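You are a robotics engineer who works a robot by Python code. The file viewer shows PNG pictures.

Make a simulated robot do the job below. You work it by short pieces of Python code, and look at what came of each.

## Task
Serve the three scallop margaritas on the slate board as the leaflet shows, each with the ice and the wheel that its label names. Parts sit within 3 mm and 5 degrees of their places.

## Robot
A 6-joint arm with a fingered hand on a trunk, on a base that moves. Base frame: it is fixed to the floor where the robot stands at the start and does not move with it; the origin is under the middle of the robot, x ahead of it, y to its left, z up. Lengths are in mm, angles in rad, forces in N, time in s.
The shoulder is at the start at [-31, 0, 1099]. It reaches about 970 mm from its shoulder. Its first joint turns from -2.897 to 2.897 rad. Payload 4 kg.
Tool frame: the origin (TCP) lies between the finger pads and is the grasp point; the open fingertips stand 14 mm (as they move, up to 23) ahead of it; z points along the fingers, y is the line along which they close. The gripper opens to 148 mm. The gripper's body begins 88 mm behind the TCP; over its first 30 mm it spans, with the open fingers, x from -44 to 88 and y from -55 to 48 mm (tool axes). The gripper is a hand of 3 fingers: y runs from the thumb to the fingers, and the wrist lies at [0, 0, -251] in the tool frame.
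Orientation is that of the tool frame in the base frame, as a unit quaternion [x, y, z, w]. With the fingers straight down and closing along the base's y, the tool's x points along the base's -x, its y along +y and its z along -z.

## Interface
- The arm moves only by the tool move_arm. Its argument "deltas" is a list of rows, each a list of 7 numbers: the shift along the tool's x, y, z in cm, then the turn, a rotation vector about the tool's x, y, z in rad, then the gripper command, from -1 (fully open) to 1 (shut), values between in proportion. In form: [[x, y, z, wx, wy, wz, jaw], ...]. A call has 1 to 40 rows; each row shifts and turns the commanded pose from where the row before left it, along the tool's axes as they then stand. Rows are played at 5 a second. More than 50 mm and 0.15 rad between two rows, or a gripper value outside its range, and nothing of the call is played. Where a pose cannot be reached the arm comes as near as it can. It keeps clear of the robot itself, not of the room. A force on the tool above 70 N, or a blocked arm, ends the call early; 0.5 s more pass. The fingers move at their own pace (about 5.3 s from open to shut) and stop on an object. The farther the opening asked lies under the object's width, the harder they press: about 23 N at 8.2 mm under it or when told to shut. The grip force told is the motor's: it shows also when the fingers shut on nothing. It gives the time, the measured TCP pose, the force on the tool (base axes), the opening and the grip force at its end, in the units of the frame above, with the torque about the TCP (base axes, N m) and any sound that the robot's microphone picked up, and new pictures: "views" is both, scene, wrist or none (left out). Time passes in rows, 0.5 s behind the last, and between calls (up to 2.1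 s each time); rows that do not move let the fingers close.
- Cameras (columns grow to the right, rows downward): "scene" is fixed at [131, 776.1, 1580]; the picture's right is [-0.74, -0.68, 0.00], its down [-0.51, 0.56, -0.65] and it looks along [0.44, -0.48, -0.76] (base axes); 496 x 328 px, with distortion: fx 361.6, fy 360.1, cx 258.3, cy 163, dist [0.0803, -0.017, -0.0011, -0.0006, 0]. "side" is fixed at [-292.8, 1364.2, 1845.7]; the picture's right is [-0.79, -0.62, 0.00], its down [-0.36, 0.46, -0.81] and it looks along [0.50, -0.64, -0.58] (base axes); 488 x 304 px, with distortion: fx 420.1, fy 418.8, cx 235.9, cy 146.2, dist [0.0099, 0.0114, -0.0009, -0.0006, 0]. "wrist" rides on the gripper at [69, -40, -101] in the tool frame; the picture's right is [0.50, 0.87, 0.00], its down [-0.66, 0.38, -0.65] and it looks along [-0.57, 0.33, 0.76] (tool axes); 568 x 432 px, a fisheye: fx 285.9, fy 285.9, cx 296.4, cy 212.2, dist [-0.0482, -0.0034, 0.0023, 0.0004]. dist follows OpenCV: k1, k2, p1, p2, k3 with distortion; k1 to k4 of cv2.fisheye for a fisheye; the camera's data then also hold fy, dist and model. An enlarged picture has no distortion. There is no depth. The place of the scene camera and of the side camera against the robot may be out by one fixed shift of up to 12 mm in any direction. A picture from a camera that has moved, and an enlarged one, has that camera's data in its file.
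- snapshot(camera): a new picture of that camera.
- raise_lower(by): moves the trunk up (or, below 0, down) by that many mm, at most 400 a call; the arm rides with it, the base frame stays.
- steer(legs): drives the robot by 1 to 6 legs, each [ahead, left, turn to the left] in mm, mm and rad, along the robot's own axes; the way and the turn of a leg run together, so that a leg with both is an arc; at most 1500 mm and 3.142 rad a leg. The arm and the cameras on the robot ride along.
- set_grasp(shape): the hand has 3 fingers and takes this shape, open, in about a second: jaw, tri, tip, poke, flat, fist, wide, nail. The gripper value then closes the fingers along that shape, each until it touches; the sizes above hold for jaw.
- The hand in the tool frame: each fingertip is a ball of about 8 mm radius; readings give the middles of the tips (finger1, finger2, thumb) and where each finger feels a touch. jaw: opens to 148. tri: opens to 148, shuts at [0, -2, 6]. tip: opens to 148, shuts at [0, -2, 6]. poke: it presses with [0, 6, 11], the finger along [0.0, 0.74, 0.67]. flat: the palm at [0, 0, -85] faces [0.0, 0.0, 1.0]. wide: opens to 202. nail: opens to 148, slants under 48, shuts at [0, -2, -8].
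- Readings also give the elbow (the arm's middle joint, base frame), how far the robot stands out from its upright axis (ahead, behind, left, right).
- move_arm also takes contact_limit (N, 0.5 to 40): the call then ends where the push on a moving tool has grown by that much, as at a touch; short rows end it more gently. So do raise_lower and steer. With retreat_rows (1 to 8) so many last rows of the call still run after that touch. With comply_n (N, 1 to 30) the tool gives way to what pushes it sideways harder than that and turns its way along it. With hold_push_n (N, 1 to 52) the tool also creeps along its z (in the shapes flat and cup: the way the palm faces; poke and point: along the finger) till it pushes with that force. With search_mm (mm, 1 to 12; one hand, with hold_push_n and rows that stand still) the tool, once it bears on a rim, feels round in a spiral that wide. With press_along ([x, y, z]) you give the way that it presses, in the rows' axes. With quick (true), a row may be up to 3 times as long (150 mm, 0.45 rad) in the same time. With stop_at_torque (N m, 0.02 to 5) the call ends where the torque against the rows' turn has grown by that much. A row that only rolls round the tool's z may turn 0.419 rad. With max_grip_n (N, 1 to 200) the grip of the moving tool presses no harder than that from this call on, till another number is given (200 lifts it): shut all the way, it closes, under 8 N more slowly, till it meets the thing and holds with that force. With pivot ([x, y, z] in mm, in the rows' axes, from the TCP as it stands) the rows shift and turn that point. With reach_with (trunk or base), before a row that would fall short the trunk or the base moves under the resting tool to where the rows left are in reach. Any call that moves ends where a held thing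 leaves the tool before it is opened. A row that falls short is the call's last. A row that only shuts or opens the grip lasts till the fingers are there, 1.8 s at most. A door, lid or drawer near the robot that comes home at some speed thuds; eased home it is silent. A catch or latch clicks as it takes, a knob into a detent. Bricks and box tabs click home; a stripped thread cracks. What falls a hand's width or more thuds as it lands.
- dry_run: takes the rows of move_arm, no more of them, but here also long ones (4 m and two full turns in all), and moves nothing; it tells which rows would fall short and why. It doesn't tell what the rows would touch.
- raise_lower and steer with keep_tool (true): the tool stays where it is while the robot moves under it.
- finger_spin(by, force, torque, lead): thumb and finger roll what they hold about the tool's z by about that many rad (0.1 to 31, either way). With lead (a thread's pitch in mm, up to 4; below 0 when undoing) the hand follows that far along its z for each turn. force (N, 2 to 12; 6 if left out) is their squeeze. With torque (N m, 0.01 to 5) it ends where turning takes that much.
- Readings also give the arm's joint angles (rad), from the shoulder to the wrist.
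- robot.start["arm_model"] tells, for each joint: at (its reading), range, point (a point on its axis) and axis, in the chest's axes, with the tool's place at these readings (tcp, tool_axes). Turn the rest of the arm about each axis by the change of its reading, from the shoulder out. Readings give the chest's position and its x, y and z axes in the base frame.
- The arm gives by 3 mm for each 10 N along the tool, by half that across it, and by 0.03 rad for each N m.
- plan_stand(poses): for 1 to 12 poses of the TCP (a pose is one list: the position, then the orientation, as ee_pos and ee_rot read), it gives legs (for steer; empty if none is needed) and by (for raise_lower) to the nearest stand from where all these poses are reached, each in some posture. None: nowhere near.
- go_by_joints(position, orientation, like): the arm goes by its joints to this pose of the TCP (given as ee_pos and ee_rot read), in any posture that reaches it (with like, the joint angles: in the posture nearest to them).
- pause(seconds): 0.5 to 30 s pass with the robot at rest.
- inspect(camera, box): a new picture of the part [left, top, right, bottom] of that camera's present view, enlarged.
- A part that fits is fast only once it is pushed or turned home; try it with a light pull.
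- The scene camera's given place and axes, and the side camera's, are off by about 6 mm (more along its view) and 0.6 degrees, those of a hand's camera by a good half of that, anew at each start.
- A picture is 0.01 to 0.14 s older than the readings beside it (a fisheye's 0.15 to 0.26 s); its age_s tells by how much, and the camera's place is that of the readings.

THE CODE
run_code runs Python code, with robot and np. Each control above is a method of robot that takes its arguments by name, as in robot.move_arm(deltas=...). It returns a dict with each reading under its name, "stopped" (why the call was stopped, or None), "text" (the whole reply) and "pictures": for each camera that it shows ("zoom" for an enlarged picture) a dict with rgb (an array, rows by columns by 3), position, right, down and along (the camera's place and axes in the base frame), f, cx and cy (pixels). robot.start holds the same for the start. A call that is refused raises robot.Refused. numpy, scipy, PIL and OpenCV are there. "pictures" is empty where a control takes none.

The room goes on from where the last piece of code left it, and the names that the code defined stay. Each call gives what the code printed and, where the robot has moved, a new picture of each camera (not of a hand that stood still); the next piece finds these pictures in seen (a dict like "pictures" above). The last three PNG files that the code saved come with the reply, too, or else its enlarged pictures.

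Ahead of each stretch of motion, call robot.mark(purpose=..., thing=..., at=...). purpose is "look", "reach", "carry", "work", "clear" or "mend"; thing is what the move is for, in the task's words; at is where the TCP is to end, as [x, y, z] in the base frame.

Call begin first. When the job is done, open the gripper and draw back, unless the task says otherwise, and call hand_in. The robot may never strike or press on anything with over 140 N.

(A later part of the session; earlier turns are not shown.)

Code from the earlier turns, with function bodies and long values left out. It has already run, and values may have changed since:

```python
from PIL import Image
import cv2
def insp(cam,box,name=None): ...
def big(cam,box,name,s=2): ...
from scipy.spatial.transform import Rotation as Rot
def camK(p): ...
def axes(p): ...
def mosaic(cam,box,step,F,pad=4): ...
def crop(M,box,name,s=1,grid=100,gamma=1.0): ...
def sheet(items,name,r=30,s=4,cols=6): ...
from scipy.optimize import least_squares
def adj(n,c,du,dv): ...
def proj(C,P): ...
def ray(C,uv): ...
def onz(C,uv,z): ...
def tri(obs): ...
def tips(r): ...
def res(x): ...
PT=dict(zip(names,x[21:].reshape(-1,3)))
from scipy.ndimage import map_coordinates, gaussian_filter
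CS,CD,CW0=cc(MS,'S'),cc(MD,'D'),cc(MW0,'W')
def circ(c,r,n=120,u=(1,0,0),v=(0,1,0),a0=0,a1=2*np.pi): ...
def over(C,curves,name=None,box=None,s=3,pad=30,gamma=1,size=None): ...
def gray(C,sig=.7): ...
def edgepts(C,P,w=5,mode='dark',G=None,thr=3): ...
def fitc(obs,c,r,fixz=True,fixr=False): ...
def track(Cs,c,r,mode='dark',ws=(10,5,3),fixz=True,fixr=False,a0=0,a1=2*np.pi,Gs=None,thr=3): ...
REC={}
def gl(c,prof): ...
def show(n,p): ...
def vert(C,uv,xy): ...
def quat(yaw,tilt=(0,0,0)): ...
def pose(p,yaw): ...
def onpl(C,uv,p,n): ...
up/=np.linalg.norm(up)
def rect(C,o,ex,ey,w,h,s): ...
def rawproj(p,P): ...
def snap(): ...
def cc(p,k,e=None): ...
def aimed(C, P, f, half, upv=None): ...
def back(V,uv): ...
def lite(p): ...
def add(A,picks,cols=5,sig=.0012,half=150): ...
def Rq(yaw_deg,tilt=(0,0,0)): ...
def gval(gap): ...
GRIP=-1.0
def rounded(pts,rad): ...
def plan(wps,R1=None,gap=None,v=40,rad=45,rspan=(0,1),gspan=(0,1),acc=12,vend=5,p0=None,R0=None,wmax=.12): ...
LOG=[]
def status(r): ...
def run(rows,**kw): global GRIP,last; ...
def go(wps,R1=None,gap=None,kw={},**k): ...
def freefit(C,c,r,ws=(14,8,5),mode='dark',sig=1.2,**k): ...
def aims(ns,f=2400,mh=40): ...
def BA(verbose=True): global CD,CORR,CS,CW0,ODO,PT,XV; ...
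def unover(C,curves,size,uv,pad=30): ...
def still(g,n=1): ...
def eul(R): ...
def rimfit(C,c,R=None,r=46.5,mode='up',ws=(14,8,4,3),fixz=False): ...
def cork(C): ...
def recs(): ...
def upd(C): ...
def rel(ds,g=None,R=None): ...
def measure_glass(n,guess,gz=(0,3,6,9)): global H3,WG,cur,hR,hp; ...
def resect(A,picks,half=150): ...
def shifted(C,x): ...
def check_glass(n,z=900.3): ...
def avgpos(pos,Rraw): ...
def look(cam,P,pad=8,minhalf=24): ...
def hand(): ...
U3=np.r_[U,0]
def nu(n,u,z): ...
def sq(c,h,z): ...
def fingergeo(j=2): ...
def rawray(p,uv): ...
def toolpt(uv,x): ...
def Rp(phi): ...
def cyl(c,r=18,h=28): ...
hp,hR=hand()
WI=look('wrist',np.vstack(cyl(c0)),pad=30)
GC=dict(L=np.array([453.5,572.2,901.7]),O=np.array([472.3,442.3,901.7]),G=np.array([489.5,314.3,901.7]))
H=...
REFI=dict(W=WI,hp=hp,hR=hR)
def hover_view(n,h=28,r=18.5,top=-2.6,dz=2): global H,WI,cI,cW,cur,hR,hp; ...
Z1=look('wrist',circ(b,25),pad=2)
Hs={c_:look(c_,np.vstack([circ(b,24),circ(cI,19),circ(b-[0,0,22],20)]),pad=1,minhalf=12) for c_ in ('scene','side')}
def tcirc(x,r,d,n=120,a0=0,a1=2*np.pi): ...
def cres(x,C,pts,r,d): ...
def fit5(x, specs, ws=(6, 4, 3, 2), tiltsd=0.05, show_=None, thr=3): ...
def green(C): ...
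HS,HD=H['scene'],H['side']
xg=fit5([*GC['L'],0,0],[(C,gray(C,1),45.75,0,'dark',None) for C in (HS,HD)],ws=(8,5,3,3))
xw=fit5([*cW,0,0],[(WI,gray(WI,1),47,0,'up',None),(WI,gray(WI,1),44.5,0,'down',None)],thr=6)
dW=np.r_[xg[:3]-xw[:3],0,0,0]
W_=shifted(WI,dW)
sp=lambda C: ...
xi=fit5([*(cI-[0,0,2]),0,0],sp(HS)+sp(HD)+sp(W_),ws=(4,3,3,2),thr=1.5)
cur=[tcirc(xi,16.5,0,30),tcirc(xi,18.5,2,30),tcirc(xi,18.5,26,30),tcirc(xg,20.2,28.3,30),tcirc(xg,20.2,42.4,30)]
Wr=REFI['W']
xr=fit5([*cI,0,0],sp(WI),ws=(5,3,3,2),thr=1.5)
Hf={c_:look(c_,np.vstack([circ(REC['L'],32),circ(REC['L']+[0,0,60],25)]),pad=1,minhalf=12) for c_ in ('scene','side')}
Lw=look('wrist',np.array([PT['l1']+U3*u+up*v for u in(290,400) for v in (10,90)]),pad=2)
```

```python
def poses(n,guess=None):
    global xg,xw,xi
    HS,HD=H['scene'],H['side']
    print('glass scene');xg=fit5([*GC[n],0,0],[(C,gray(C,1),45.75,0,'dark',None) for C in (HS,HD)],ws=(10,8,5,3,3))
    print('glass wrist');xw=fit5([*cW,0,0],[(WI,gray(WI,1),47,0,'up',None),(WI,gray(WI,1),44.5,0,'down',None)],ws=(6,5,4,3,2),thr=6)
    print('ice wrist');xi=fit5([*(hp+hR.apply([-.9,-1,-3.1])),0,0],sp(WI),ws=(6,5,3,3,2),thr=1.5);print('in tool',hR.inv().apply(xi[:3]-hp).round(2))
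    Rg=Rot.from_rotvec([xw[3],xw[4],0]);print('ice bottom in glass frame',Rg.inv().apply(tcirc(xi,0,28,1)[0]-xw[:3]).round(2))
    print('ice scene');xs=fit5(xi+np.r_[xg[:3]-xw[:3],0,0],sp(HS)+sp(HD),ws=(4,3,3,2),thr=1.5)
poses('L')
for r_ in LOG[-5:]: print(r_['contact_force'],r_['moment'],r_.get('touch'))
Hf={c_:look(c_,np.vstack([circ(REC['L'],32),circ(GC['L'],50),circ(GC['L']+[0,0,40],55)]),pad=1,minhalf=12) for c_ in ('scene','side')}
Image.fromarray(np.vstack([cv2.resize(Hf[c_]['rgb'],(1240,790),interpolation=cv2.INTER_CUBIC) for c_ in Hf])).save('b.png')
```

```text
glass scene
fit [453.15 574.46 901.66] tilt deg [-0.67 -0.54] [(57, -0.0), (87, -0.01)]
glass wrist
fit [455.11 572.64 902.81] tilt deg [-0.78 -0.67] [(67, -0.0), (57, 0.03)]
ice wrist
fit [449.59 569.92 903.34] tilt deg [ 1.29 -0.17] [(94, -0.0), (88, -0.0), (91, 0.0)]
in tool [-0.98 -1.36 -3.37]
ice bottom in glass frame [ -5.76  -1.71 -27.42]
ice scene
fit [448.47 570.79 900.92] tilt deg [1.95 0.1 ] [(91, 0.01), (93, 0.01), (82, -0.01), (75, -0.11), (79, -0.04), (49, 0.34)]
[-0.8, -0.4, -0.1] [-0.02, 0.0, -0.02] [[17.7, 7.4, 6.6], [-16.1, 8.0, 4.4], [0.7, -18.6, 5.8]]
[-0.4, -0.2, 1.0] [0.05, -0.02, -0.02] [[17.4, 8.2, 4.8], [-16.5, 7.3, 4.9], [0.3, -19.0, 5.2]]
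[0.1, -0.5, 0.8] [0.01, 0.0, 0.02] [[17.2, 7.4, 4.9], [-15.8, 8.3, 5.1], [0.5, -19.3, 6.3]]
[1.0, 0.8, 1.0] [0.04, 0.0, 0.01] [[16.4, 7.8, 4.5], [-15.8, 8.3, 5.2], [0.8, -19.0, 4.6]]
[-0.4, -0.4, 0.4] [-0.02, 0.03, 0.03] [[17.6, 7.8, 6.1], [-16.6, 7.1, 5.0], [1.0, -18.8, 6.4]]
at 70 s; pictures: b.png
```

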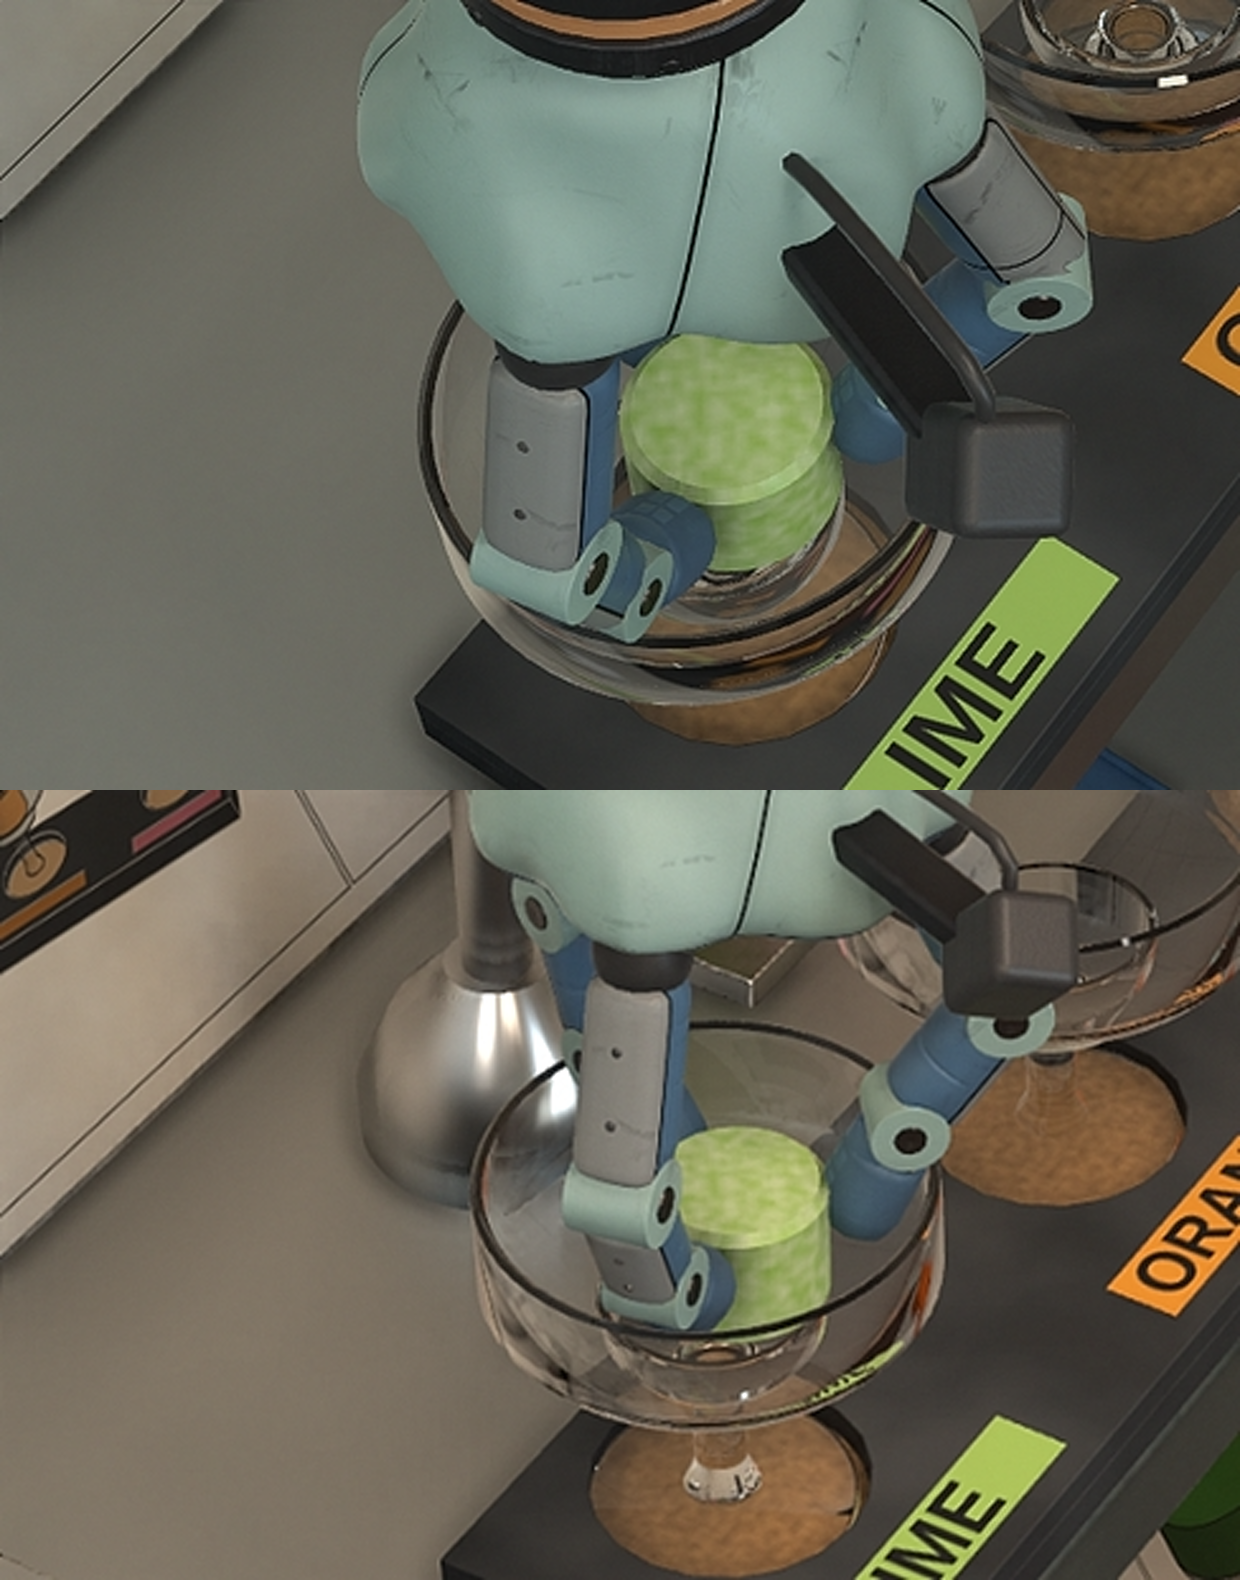

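```python
robot.mark(purpose='mend',thing='re-centre the green lime ice over the well',at=[454.,572.,905.])
R_=Rp(8);off=np.array([-1.0,-1.4,0]);t=np.array([455.3,571.3,905.])-R_.apply(off)
rows,_=plan([[hp[0],hp[1],905],t],R_,rad=1,rspan=(.35,1),v=3,vend=2,p0=hp,R0=hR,wmax=.14);print(len(rows))
run(rows+still(GRIP,1))
hover_view('L');poses('L')
```

```text
9
t 72.2 pos [453.4, 571.8, 904.1] yaw,ty,tx [15.98  0.02  0.11] F [0.5, 0.0, 0.3] M [0.0, -0.03, -0.03] gap 35.3 gf 12.1 stop None
  tips [[21.4, 10.6, 5.0], [-19.4, 11.5, 4.7], [0.0, -24.3, 5.3]] q [-1.072, 0.562, 0.0, 1.738, -0.194, 0.773, -0.642] chest [166.3, 119.4, 1104.1]
   ['touch: [[16.9, 7.4, 5.6], [-15.8, 8.2, 4.9], [1.5, -19.1, 5.2]]', "joints allow a turn about the tool's z of: [3.665, -2.269]"]
hand [453.3 572.9 904.1] n,u= 528.2 504.7
[15.98 -0.14  0.29]
rim by wrist [454.24 572.65 903.62] 97 0.09 model [453.8  572.67 901.7 ] part [453.47 572.39 906.71]
glass scene
fit [454.01 573.61 901.36] tilt deg [ 0.12 -0.17] [(63, -0.0), (81, 0.02)]
glass wrist
fit [454.82 573.26 902.59] tilt deg [ 0.03 -0.08] [(65, -0.04), (61, 0.01)]
ice wrist
fit [454.37 572.2  907.32] tilt deg [ 0.36 -0.34] [(92, -0.0), (85, -0.0), (88, 0.0)]
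in tool [-0.81 -0.93 -3.2 ]
ice bottom in glass frame [ -0.31  -0.9  -23.28]
ice scene
fit [453.39 571.85 905.14] tilt deg [-0.59  0.29] [(61, 0.0), (77, 0.0), (51, -0.06), (77, -0.0), (93, -0.01), (85, 0.02)]
at 72 s; pictures: scene, wrist, side, a.png, c.png
```

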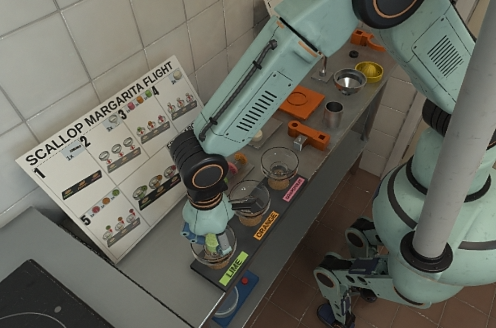

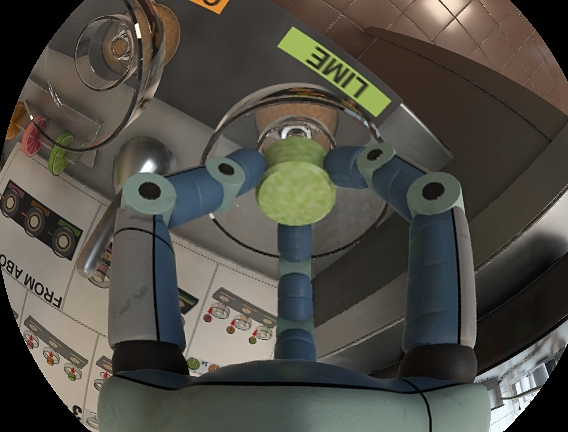

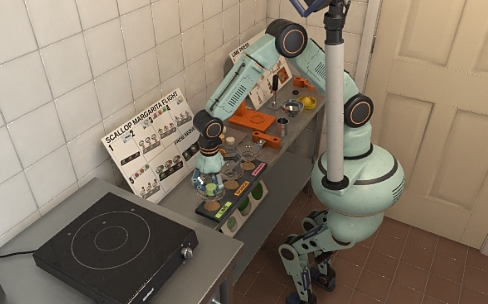

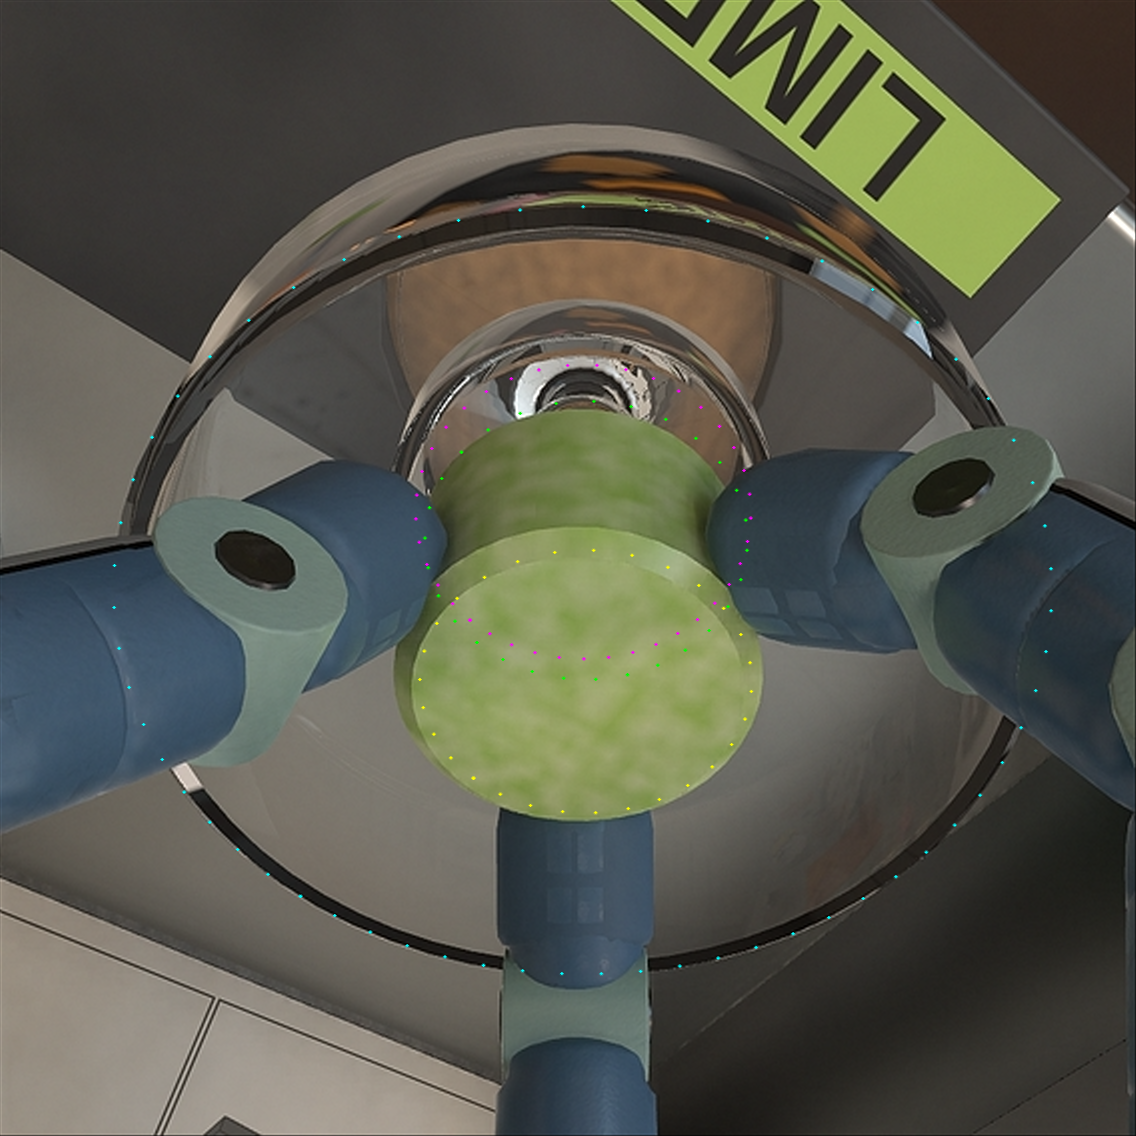

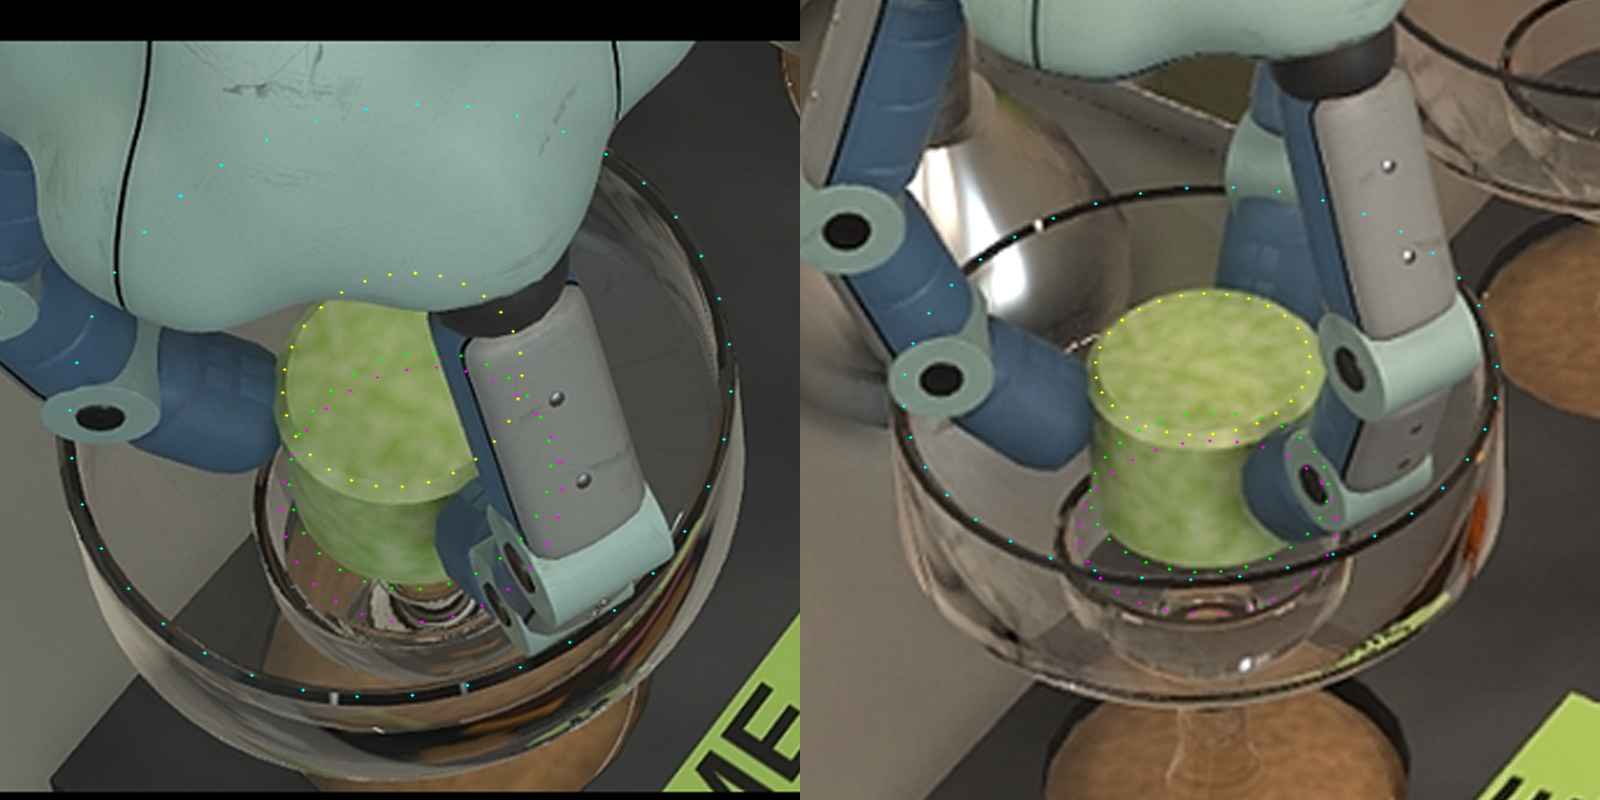

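```python
GC['L'][:2]=[454.1,573.0]
robot.mark(purpose='work',thing='press the green lime ice home into the LIME glass',at=[454.,573.,888.])
run(rel([[.35,.9,-.8],[0,0,-1.2],[0,0,-1.5],[0,0,-1.5],[0,0,-1.5],[0,0,-1.5],[0,0,-2],[0,0,-2],[0,0,-2],[0,0,-2]]),contact_limit=10)
hover_view('L');poses('L')
```

```text
t 74.3 pos [452.8, 572.7, 900.1] yaw,ty,tx [15.74  0.06  0.45] F [1.5, -1.1, 4.7] M [0.08, 0.02, 0.01] gap 35.4 gf 13.7 stop stopped in row 8: the force on the tool changed by as much as was asked; the commanded pose now lies on the row's line, as far along as the tool got
  tips [[21.4, 10.6, 5.0], [-21.1, 9.5, 5.7], [0.0, -24.3, 5.3]] q [-1.07, 0.569, 0.0, 1.737, -0.19, 0.763, -0.642] chest [166.2, 119.1, 1104.1]
   ['touch: [[16.0, 7.9, 5.7], [-15.9, 7.8, 5.2], [1.5, -18.7, 4.8]]', "joints allow a turn about the tool's z of: [3.665, -2.269]", "stopped in row 8: the force on the tool changed by as much as was asked; the commanded pose now lies on the row's line, as far along as the tool got"]
hand [453.2 573.  900.3] n,u= 528.1 504.8
[15.74 -0.05  0.5 ]
rim by wrist [453.94 571.72 903.58] 93 0.17 model [454.1 573.  901.7] part [453.32 572.5  902.92]
glass scene
fit [453.37 573.97 901.33] tilt deg [-0.02 -0.53] [(61, 0.01), (78, 0.01)]
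glass wrist
fit [454.39 572.43 902.58] tilt deg [-0.18 -0.37] [(61, -0.07), (62, 0.02)]
ice wrist
fit [454.45 571.92 903.73] tilt deg [1.25 0.02] [(91, -0.0), (88, -0.0), (86, -0.01)]
in tool [-0.93 -1.36 -3.42]
ice bottom in glass frame [ -0.13   0.19 -26.83]
ice scene
fit [453.85 572.67 901.93] tilt deg [0.39 0.67] [(69, 0.01), (70, 0.0), (54, -0.0), (81, 0.02), (92, -0.02), (85, 0.01)]
at 74 s; pictures: scene, wrist, side, a.png, c.png
```

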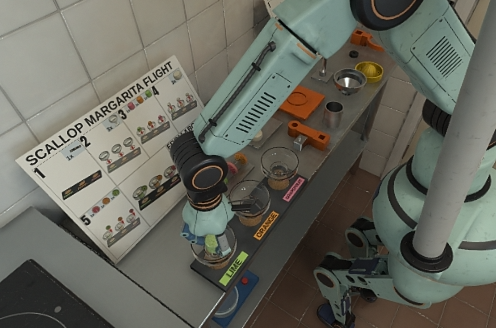

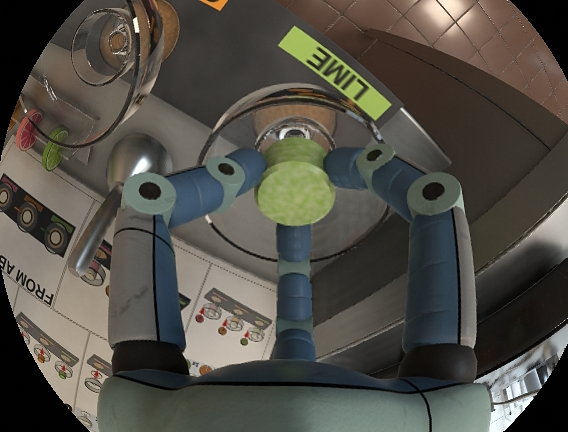

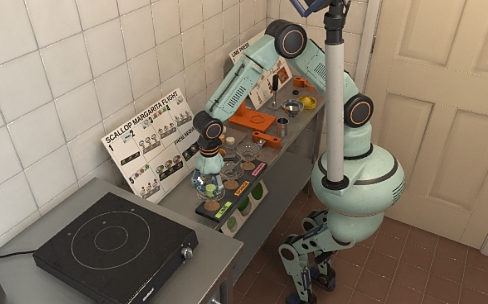

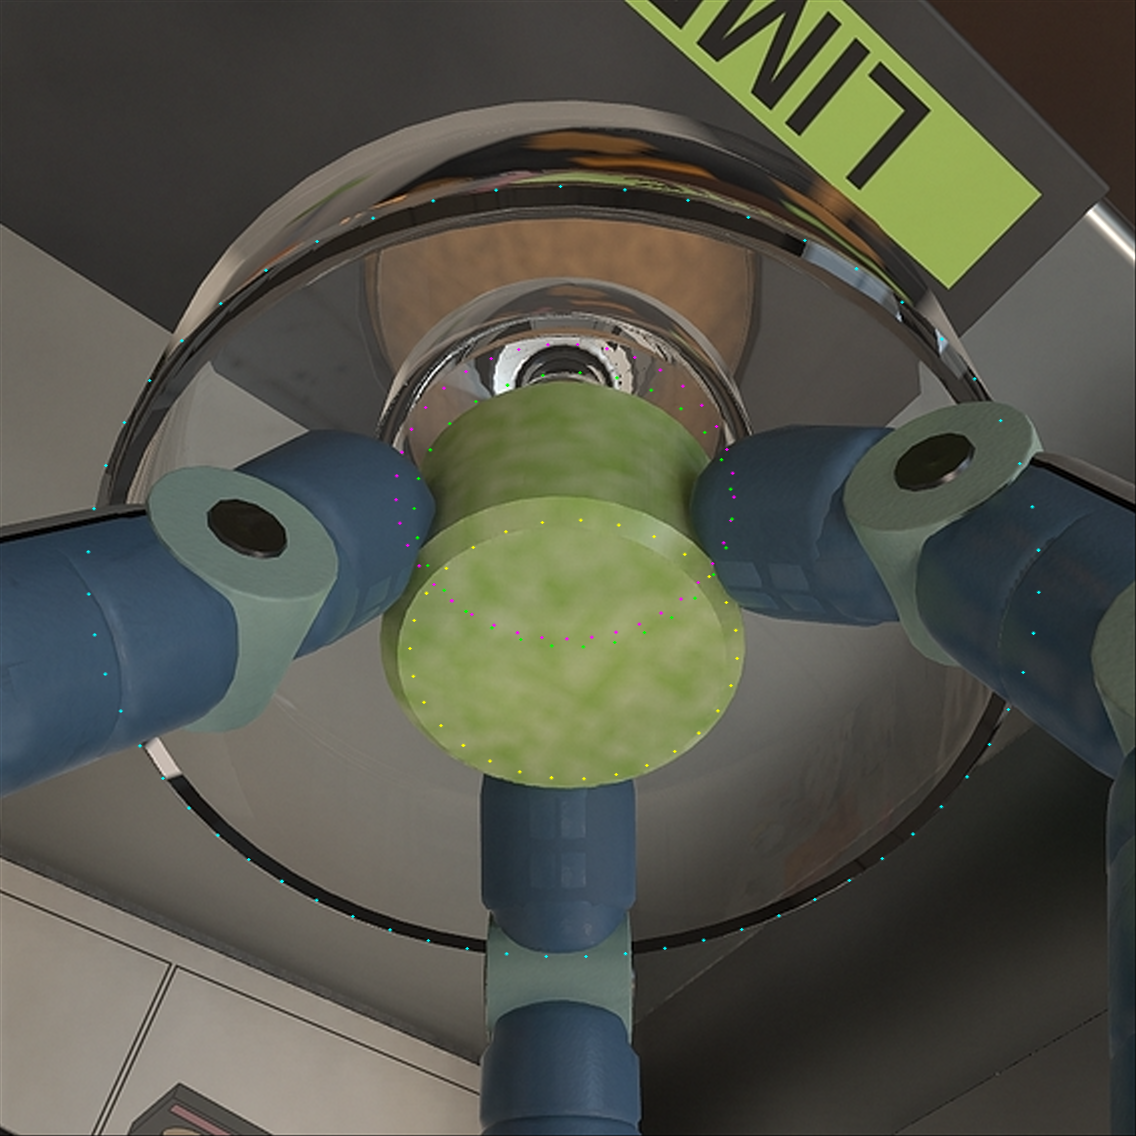

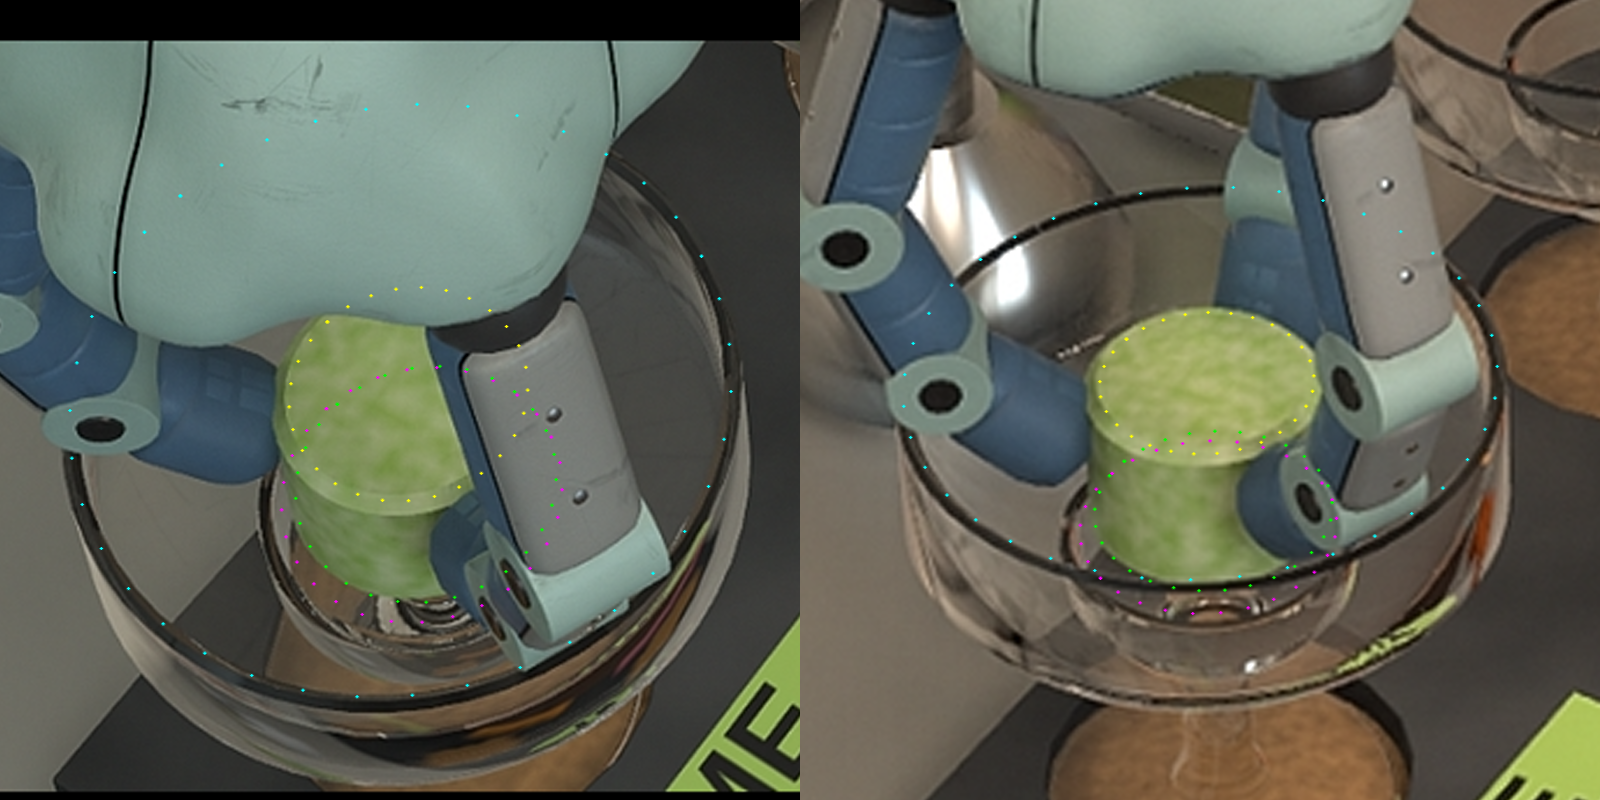

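```python
cO=GC['O']-[0,0,35]
Zo=look('wrist',np.vstack([circ(cO+[0,0,10],27),circ(cO-[0,0,15],27)]),pad=3);V=aimed(Zo,cO,3000,550,upv=(0,0,1));Image.fromarray((255*(V['rgb']/255.)**.75).astype(np.uint8)).save('a.png')
up=PT['l3']-PT['l1'];up-=U3*(up@U3);up/=np.linalg.norm(up)
Lw=look('wrist',np.array([PT['l1']+U3*u+up*v for u in(285,395) for v in (10,90)]),pad=2)
Image.fromarray(rect(Lw,PT['l1']+U3*400+up*95,-U3,-up,125,90,10)).save('b.png')
Image.fromarray(rect(CS,PT['l1']+U3*205+up*265,-U3,-up,205,130,7)).save('c.png')
```

```text
at 74 s; pictures: a.png, b.png, c.png
```

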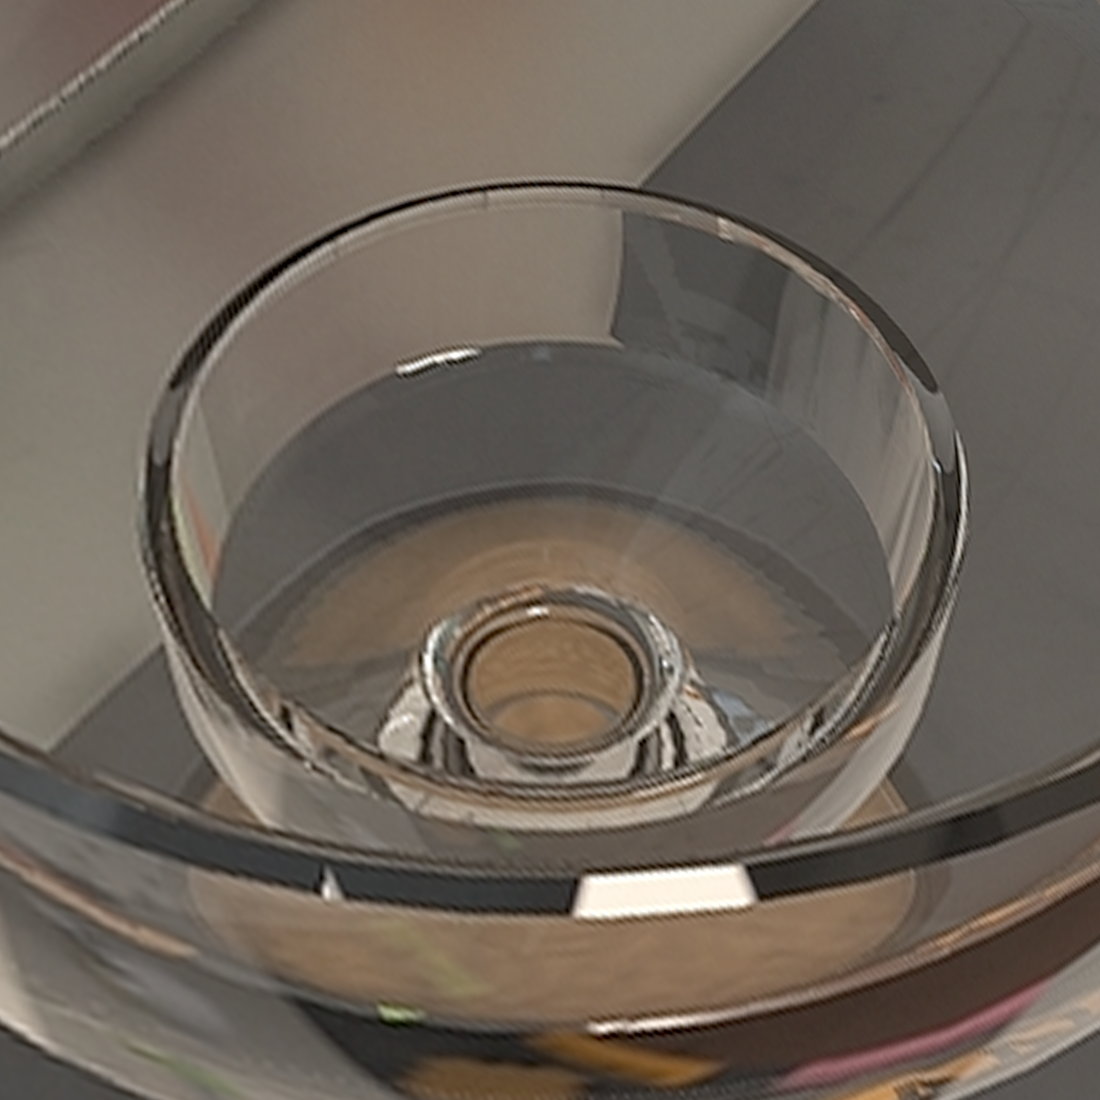

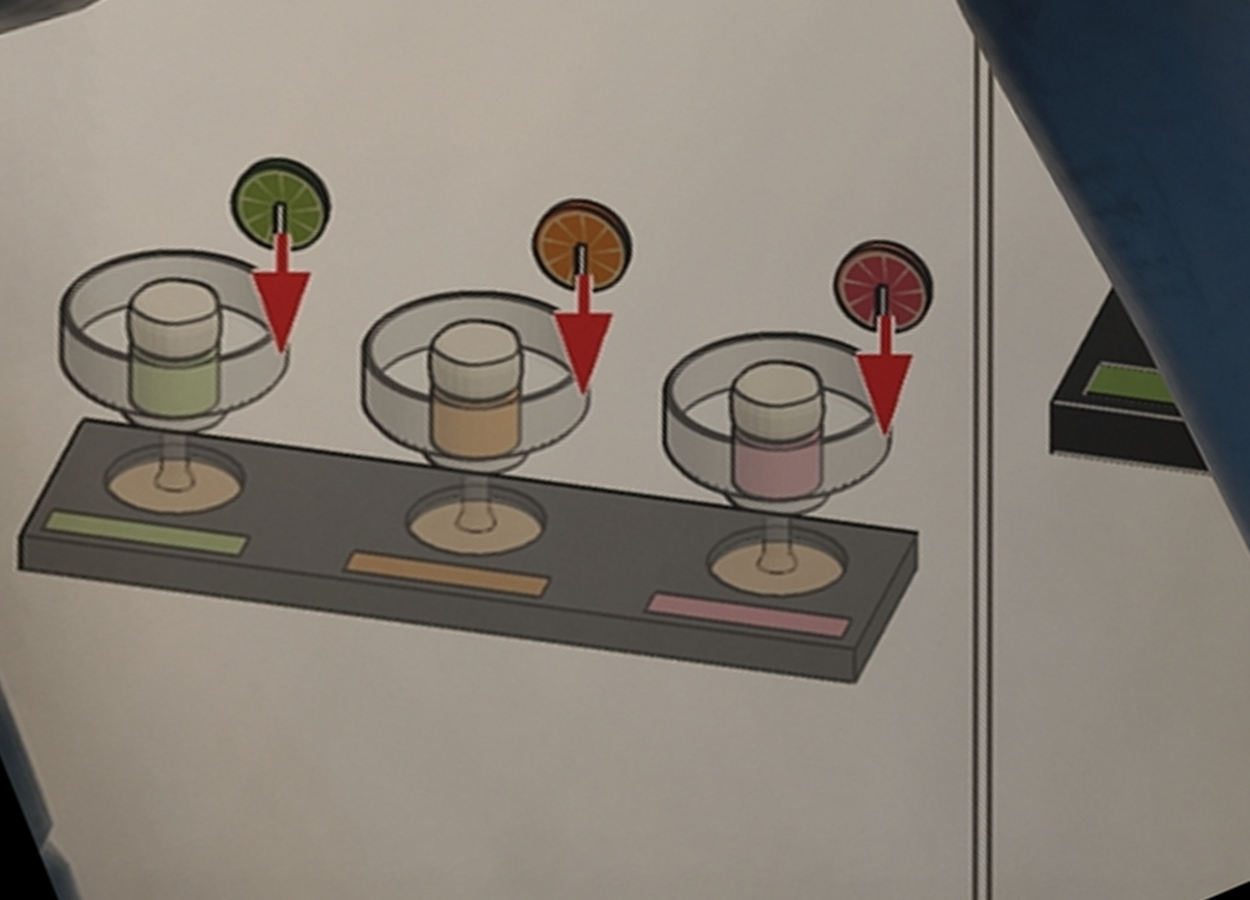

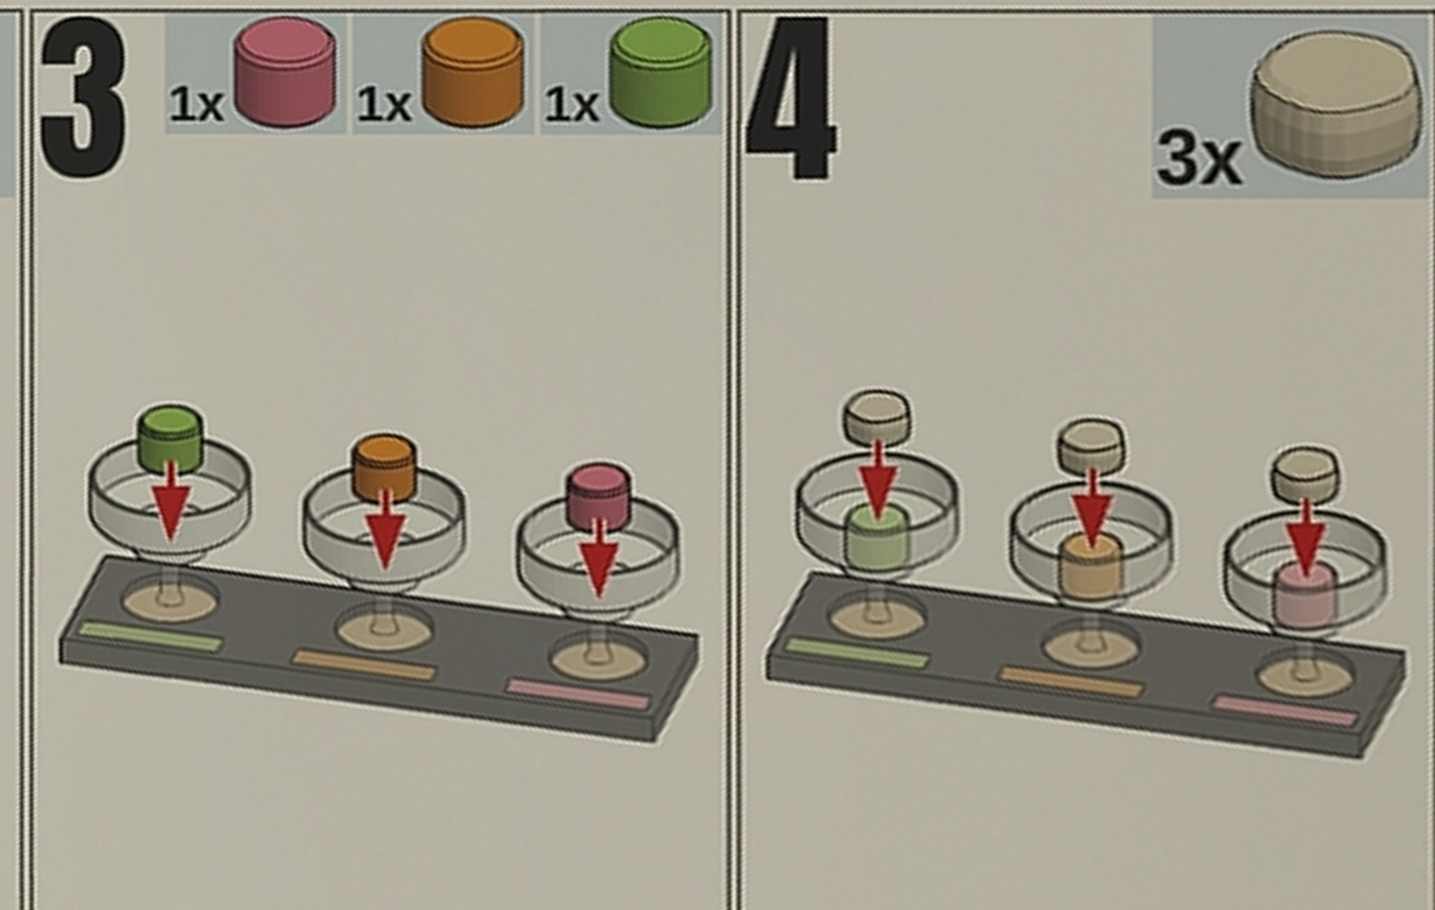

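```python
def sample(n=8):
    F=[];M=[]
    for i in range(n):
        r=robot.pause(seconds=.5);F.append(r.get('mean force',r['contact_force']));M.append(r['moment'])
    F,M=np.array(F),np.array(M);print(np.c_[F,M]);print(F.mean(0),M.mean(0),r['t']);return r
last=sample(6);print(last['text'])
```

```text
[[-0.32 -0.22  3.2   0.06  0.04 -0.03]
 [ 0.24 -0.33  3.23  0.06  0.08  0.01]
 [ 0.14 -0.25  3.01  0.07  0.05 -0.02]
 [ 0.42 -0.26  3.11  0.09  0.05 -0.03]
 [ 0.39 -0.02  2.72  0.03  0.05 -0.02]
 [ 0.7  -0.35  2.72  0.05  0.04 -0.03]]
[ 0.26166667 -0.23833333  2.99833333] [ 0.06        0.05166667 -0.02      ] 77.4
t: 77.4
ee_pos: [453.0, 572.6, 900.1]
ee_rot: [-0.136, 0.991, 0.004, 0.0]
contact_force: [0.3, 0.5, 2.3]
mean force: [0.7, -0.35, 2.72]
moment: [0.05, 0.04, -0.03]
finger_gap: 35.3
gripper_force: 13.8
shape: jaw
fingertips: [[21.4, 10.6, 5.0], [-20.3, 10.7, 5.5], [0.0, -24.3, 5.3]]
touch: [[17.1, 7.9, 5.1], [-16.2, 8.4, 4.9], [0.4, -18.8, 4.5]]
joint angles: [-1.068, 0.569, 0.0, 1.737, -0.188, 0.763, -0.644]
elbow: [351.4, 325.9, 1372.2]
trunk travel left (down, up): [-251.0, 66.0]
robot x, y, heading: [225.0, 120.7, 0.004]
stands out: [281.0, 292.0, 509.0, 260.0]
chest position: [166.3, 119.1, 1104.1]
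chest axes: [[0.9881, 0.0017, -0.1536], [-0.0017, 1.0, 0.0002], [0.1536, 0.0001, 0.9881]]
at 77 s; pictures: scene, wrist, side
```

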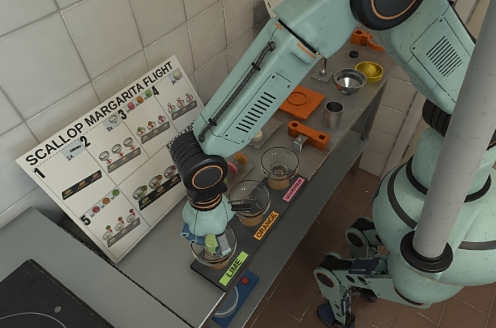

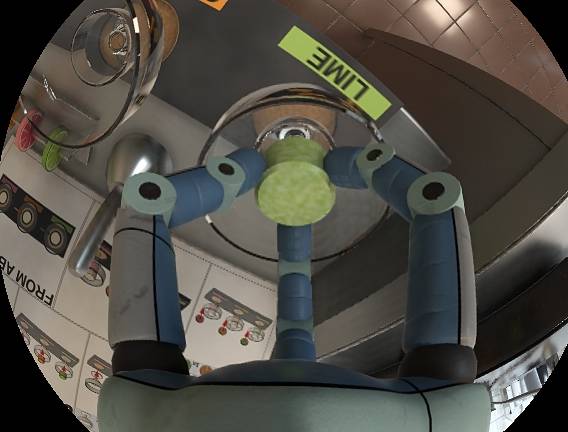

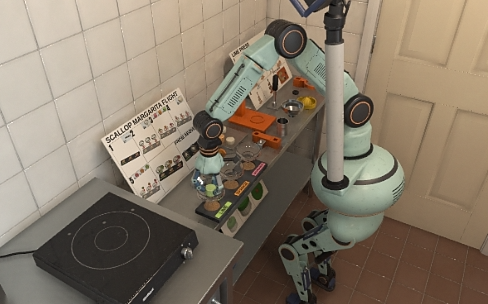

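```python
robot.mark(purpose='mend',thing='move the green lime ice off the edge it catches on',at=[454.7,571.,888.])
run(rel([[0,0,3],[1.6,-1.6,.5],[0,0,-1],[0,0,-1.5],[0,0,-1.5],[0,0,-2],[0,0,-2],[0,0,-2.5],[0,0,-2.5],[0,0,-2]]),contact_limit=7)
hover_view('L');poses('L')
```

```text
t 79.4 pos [454.8, 572.0, 899.8] yaw,ty,tx [15.63  0.06  0.45] F [-0.2, 0.0, 1.5] M [0.03, -0.03, -0.03] gap 35.3 gf 13.6 stop stopped in row 8: the force on the tool changed by as much as was asked; the commanded pose now lies on the row's line, as far along as the tool got
  tips [[21.4, 10.6, 5.0], [-20.3, 10.7, 5.5], [0.0, -24.3, 5.3]] q [-1.066, 0.569, 0.0, 1.74, -0.19, 0.759, -0.646] chest [166.3, 119.1, 1104.1]
   ['touch: [[17.2, 8.1, 5.1], [-16.1, 8.2, 4.8], [0.5, -19.1, 5.6]]', "joints allow a turn about the tool's z of: [3.665, -2.269]", "stopped in row 8: the force on the tool changed by as much as was asked; the commanded pose now lies on the row's line, as far along as the tool got"]
hand [455.3 572.3 899.9] n,u= 530.1 503.8
[15.74 -0.1   0.44]
rim by wrist [454.99 571.84 903.21] 91 0.1 model [454.1 573.  901.7] part [455.47 571.8  902.52]
glass scene
fit [453.63 573.78 901.26] tilt deg [ 0.09 -0.2 ] [(61, -0.0), (77, 0.01)]
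glass wrist
fit [455.42 572.49 902.39] tilt deg [-0.33 -0.12] [(60, -0.02), (62, 0.01)]
ice wrist
fit [456.21 571.29 903.26] tilt deg [ 0.97 -0.48] [(91, -0.0), (84, -0.0), (83, 0.0)]
in tool [-0.58 -1.19 -3.34]
ice bottom in glass frame [  0.97  -0.57 -27.14]
ice scene
fit [454.98 571.74 901.5 ] tilt deg [0.41 0.15] [(65, 0.01), (69, 0.0), (55, -0.05), (69, 0.01), (93, -0.03), (86, 0.02)]
at 79 s; pictures: scene, wrist, side, a.png, c.png
```

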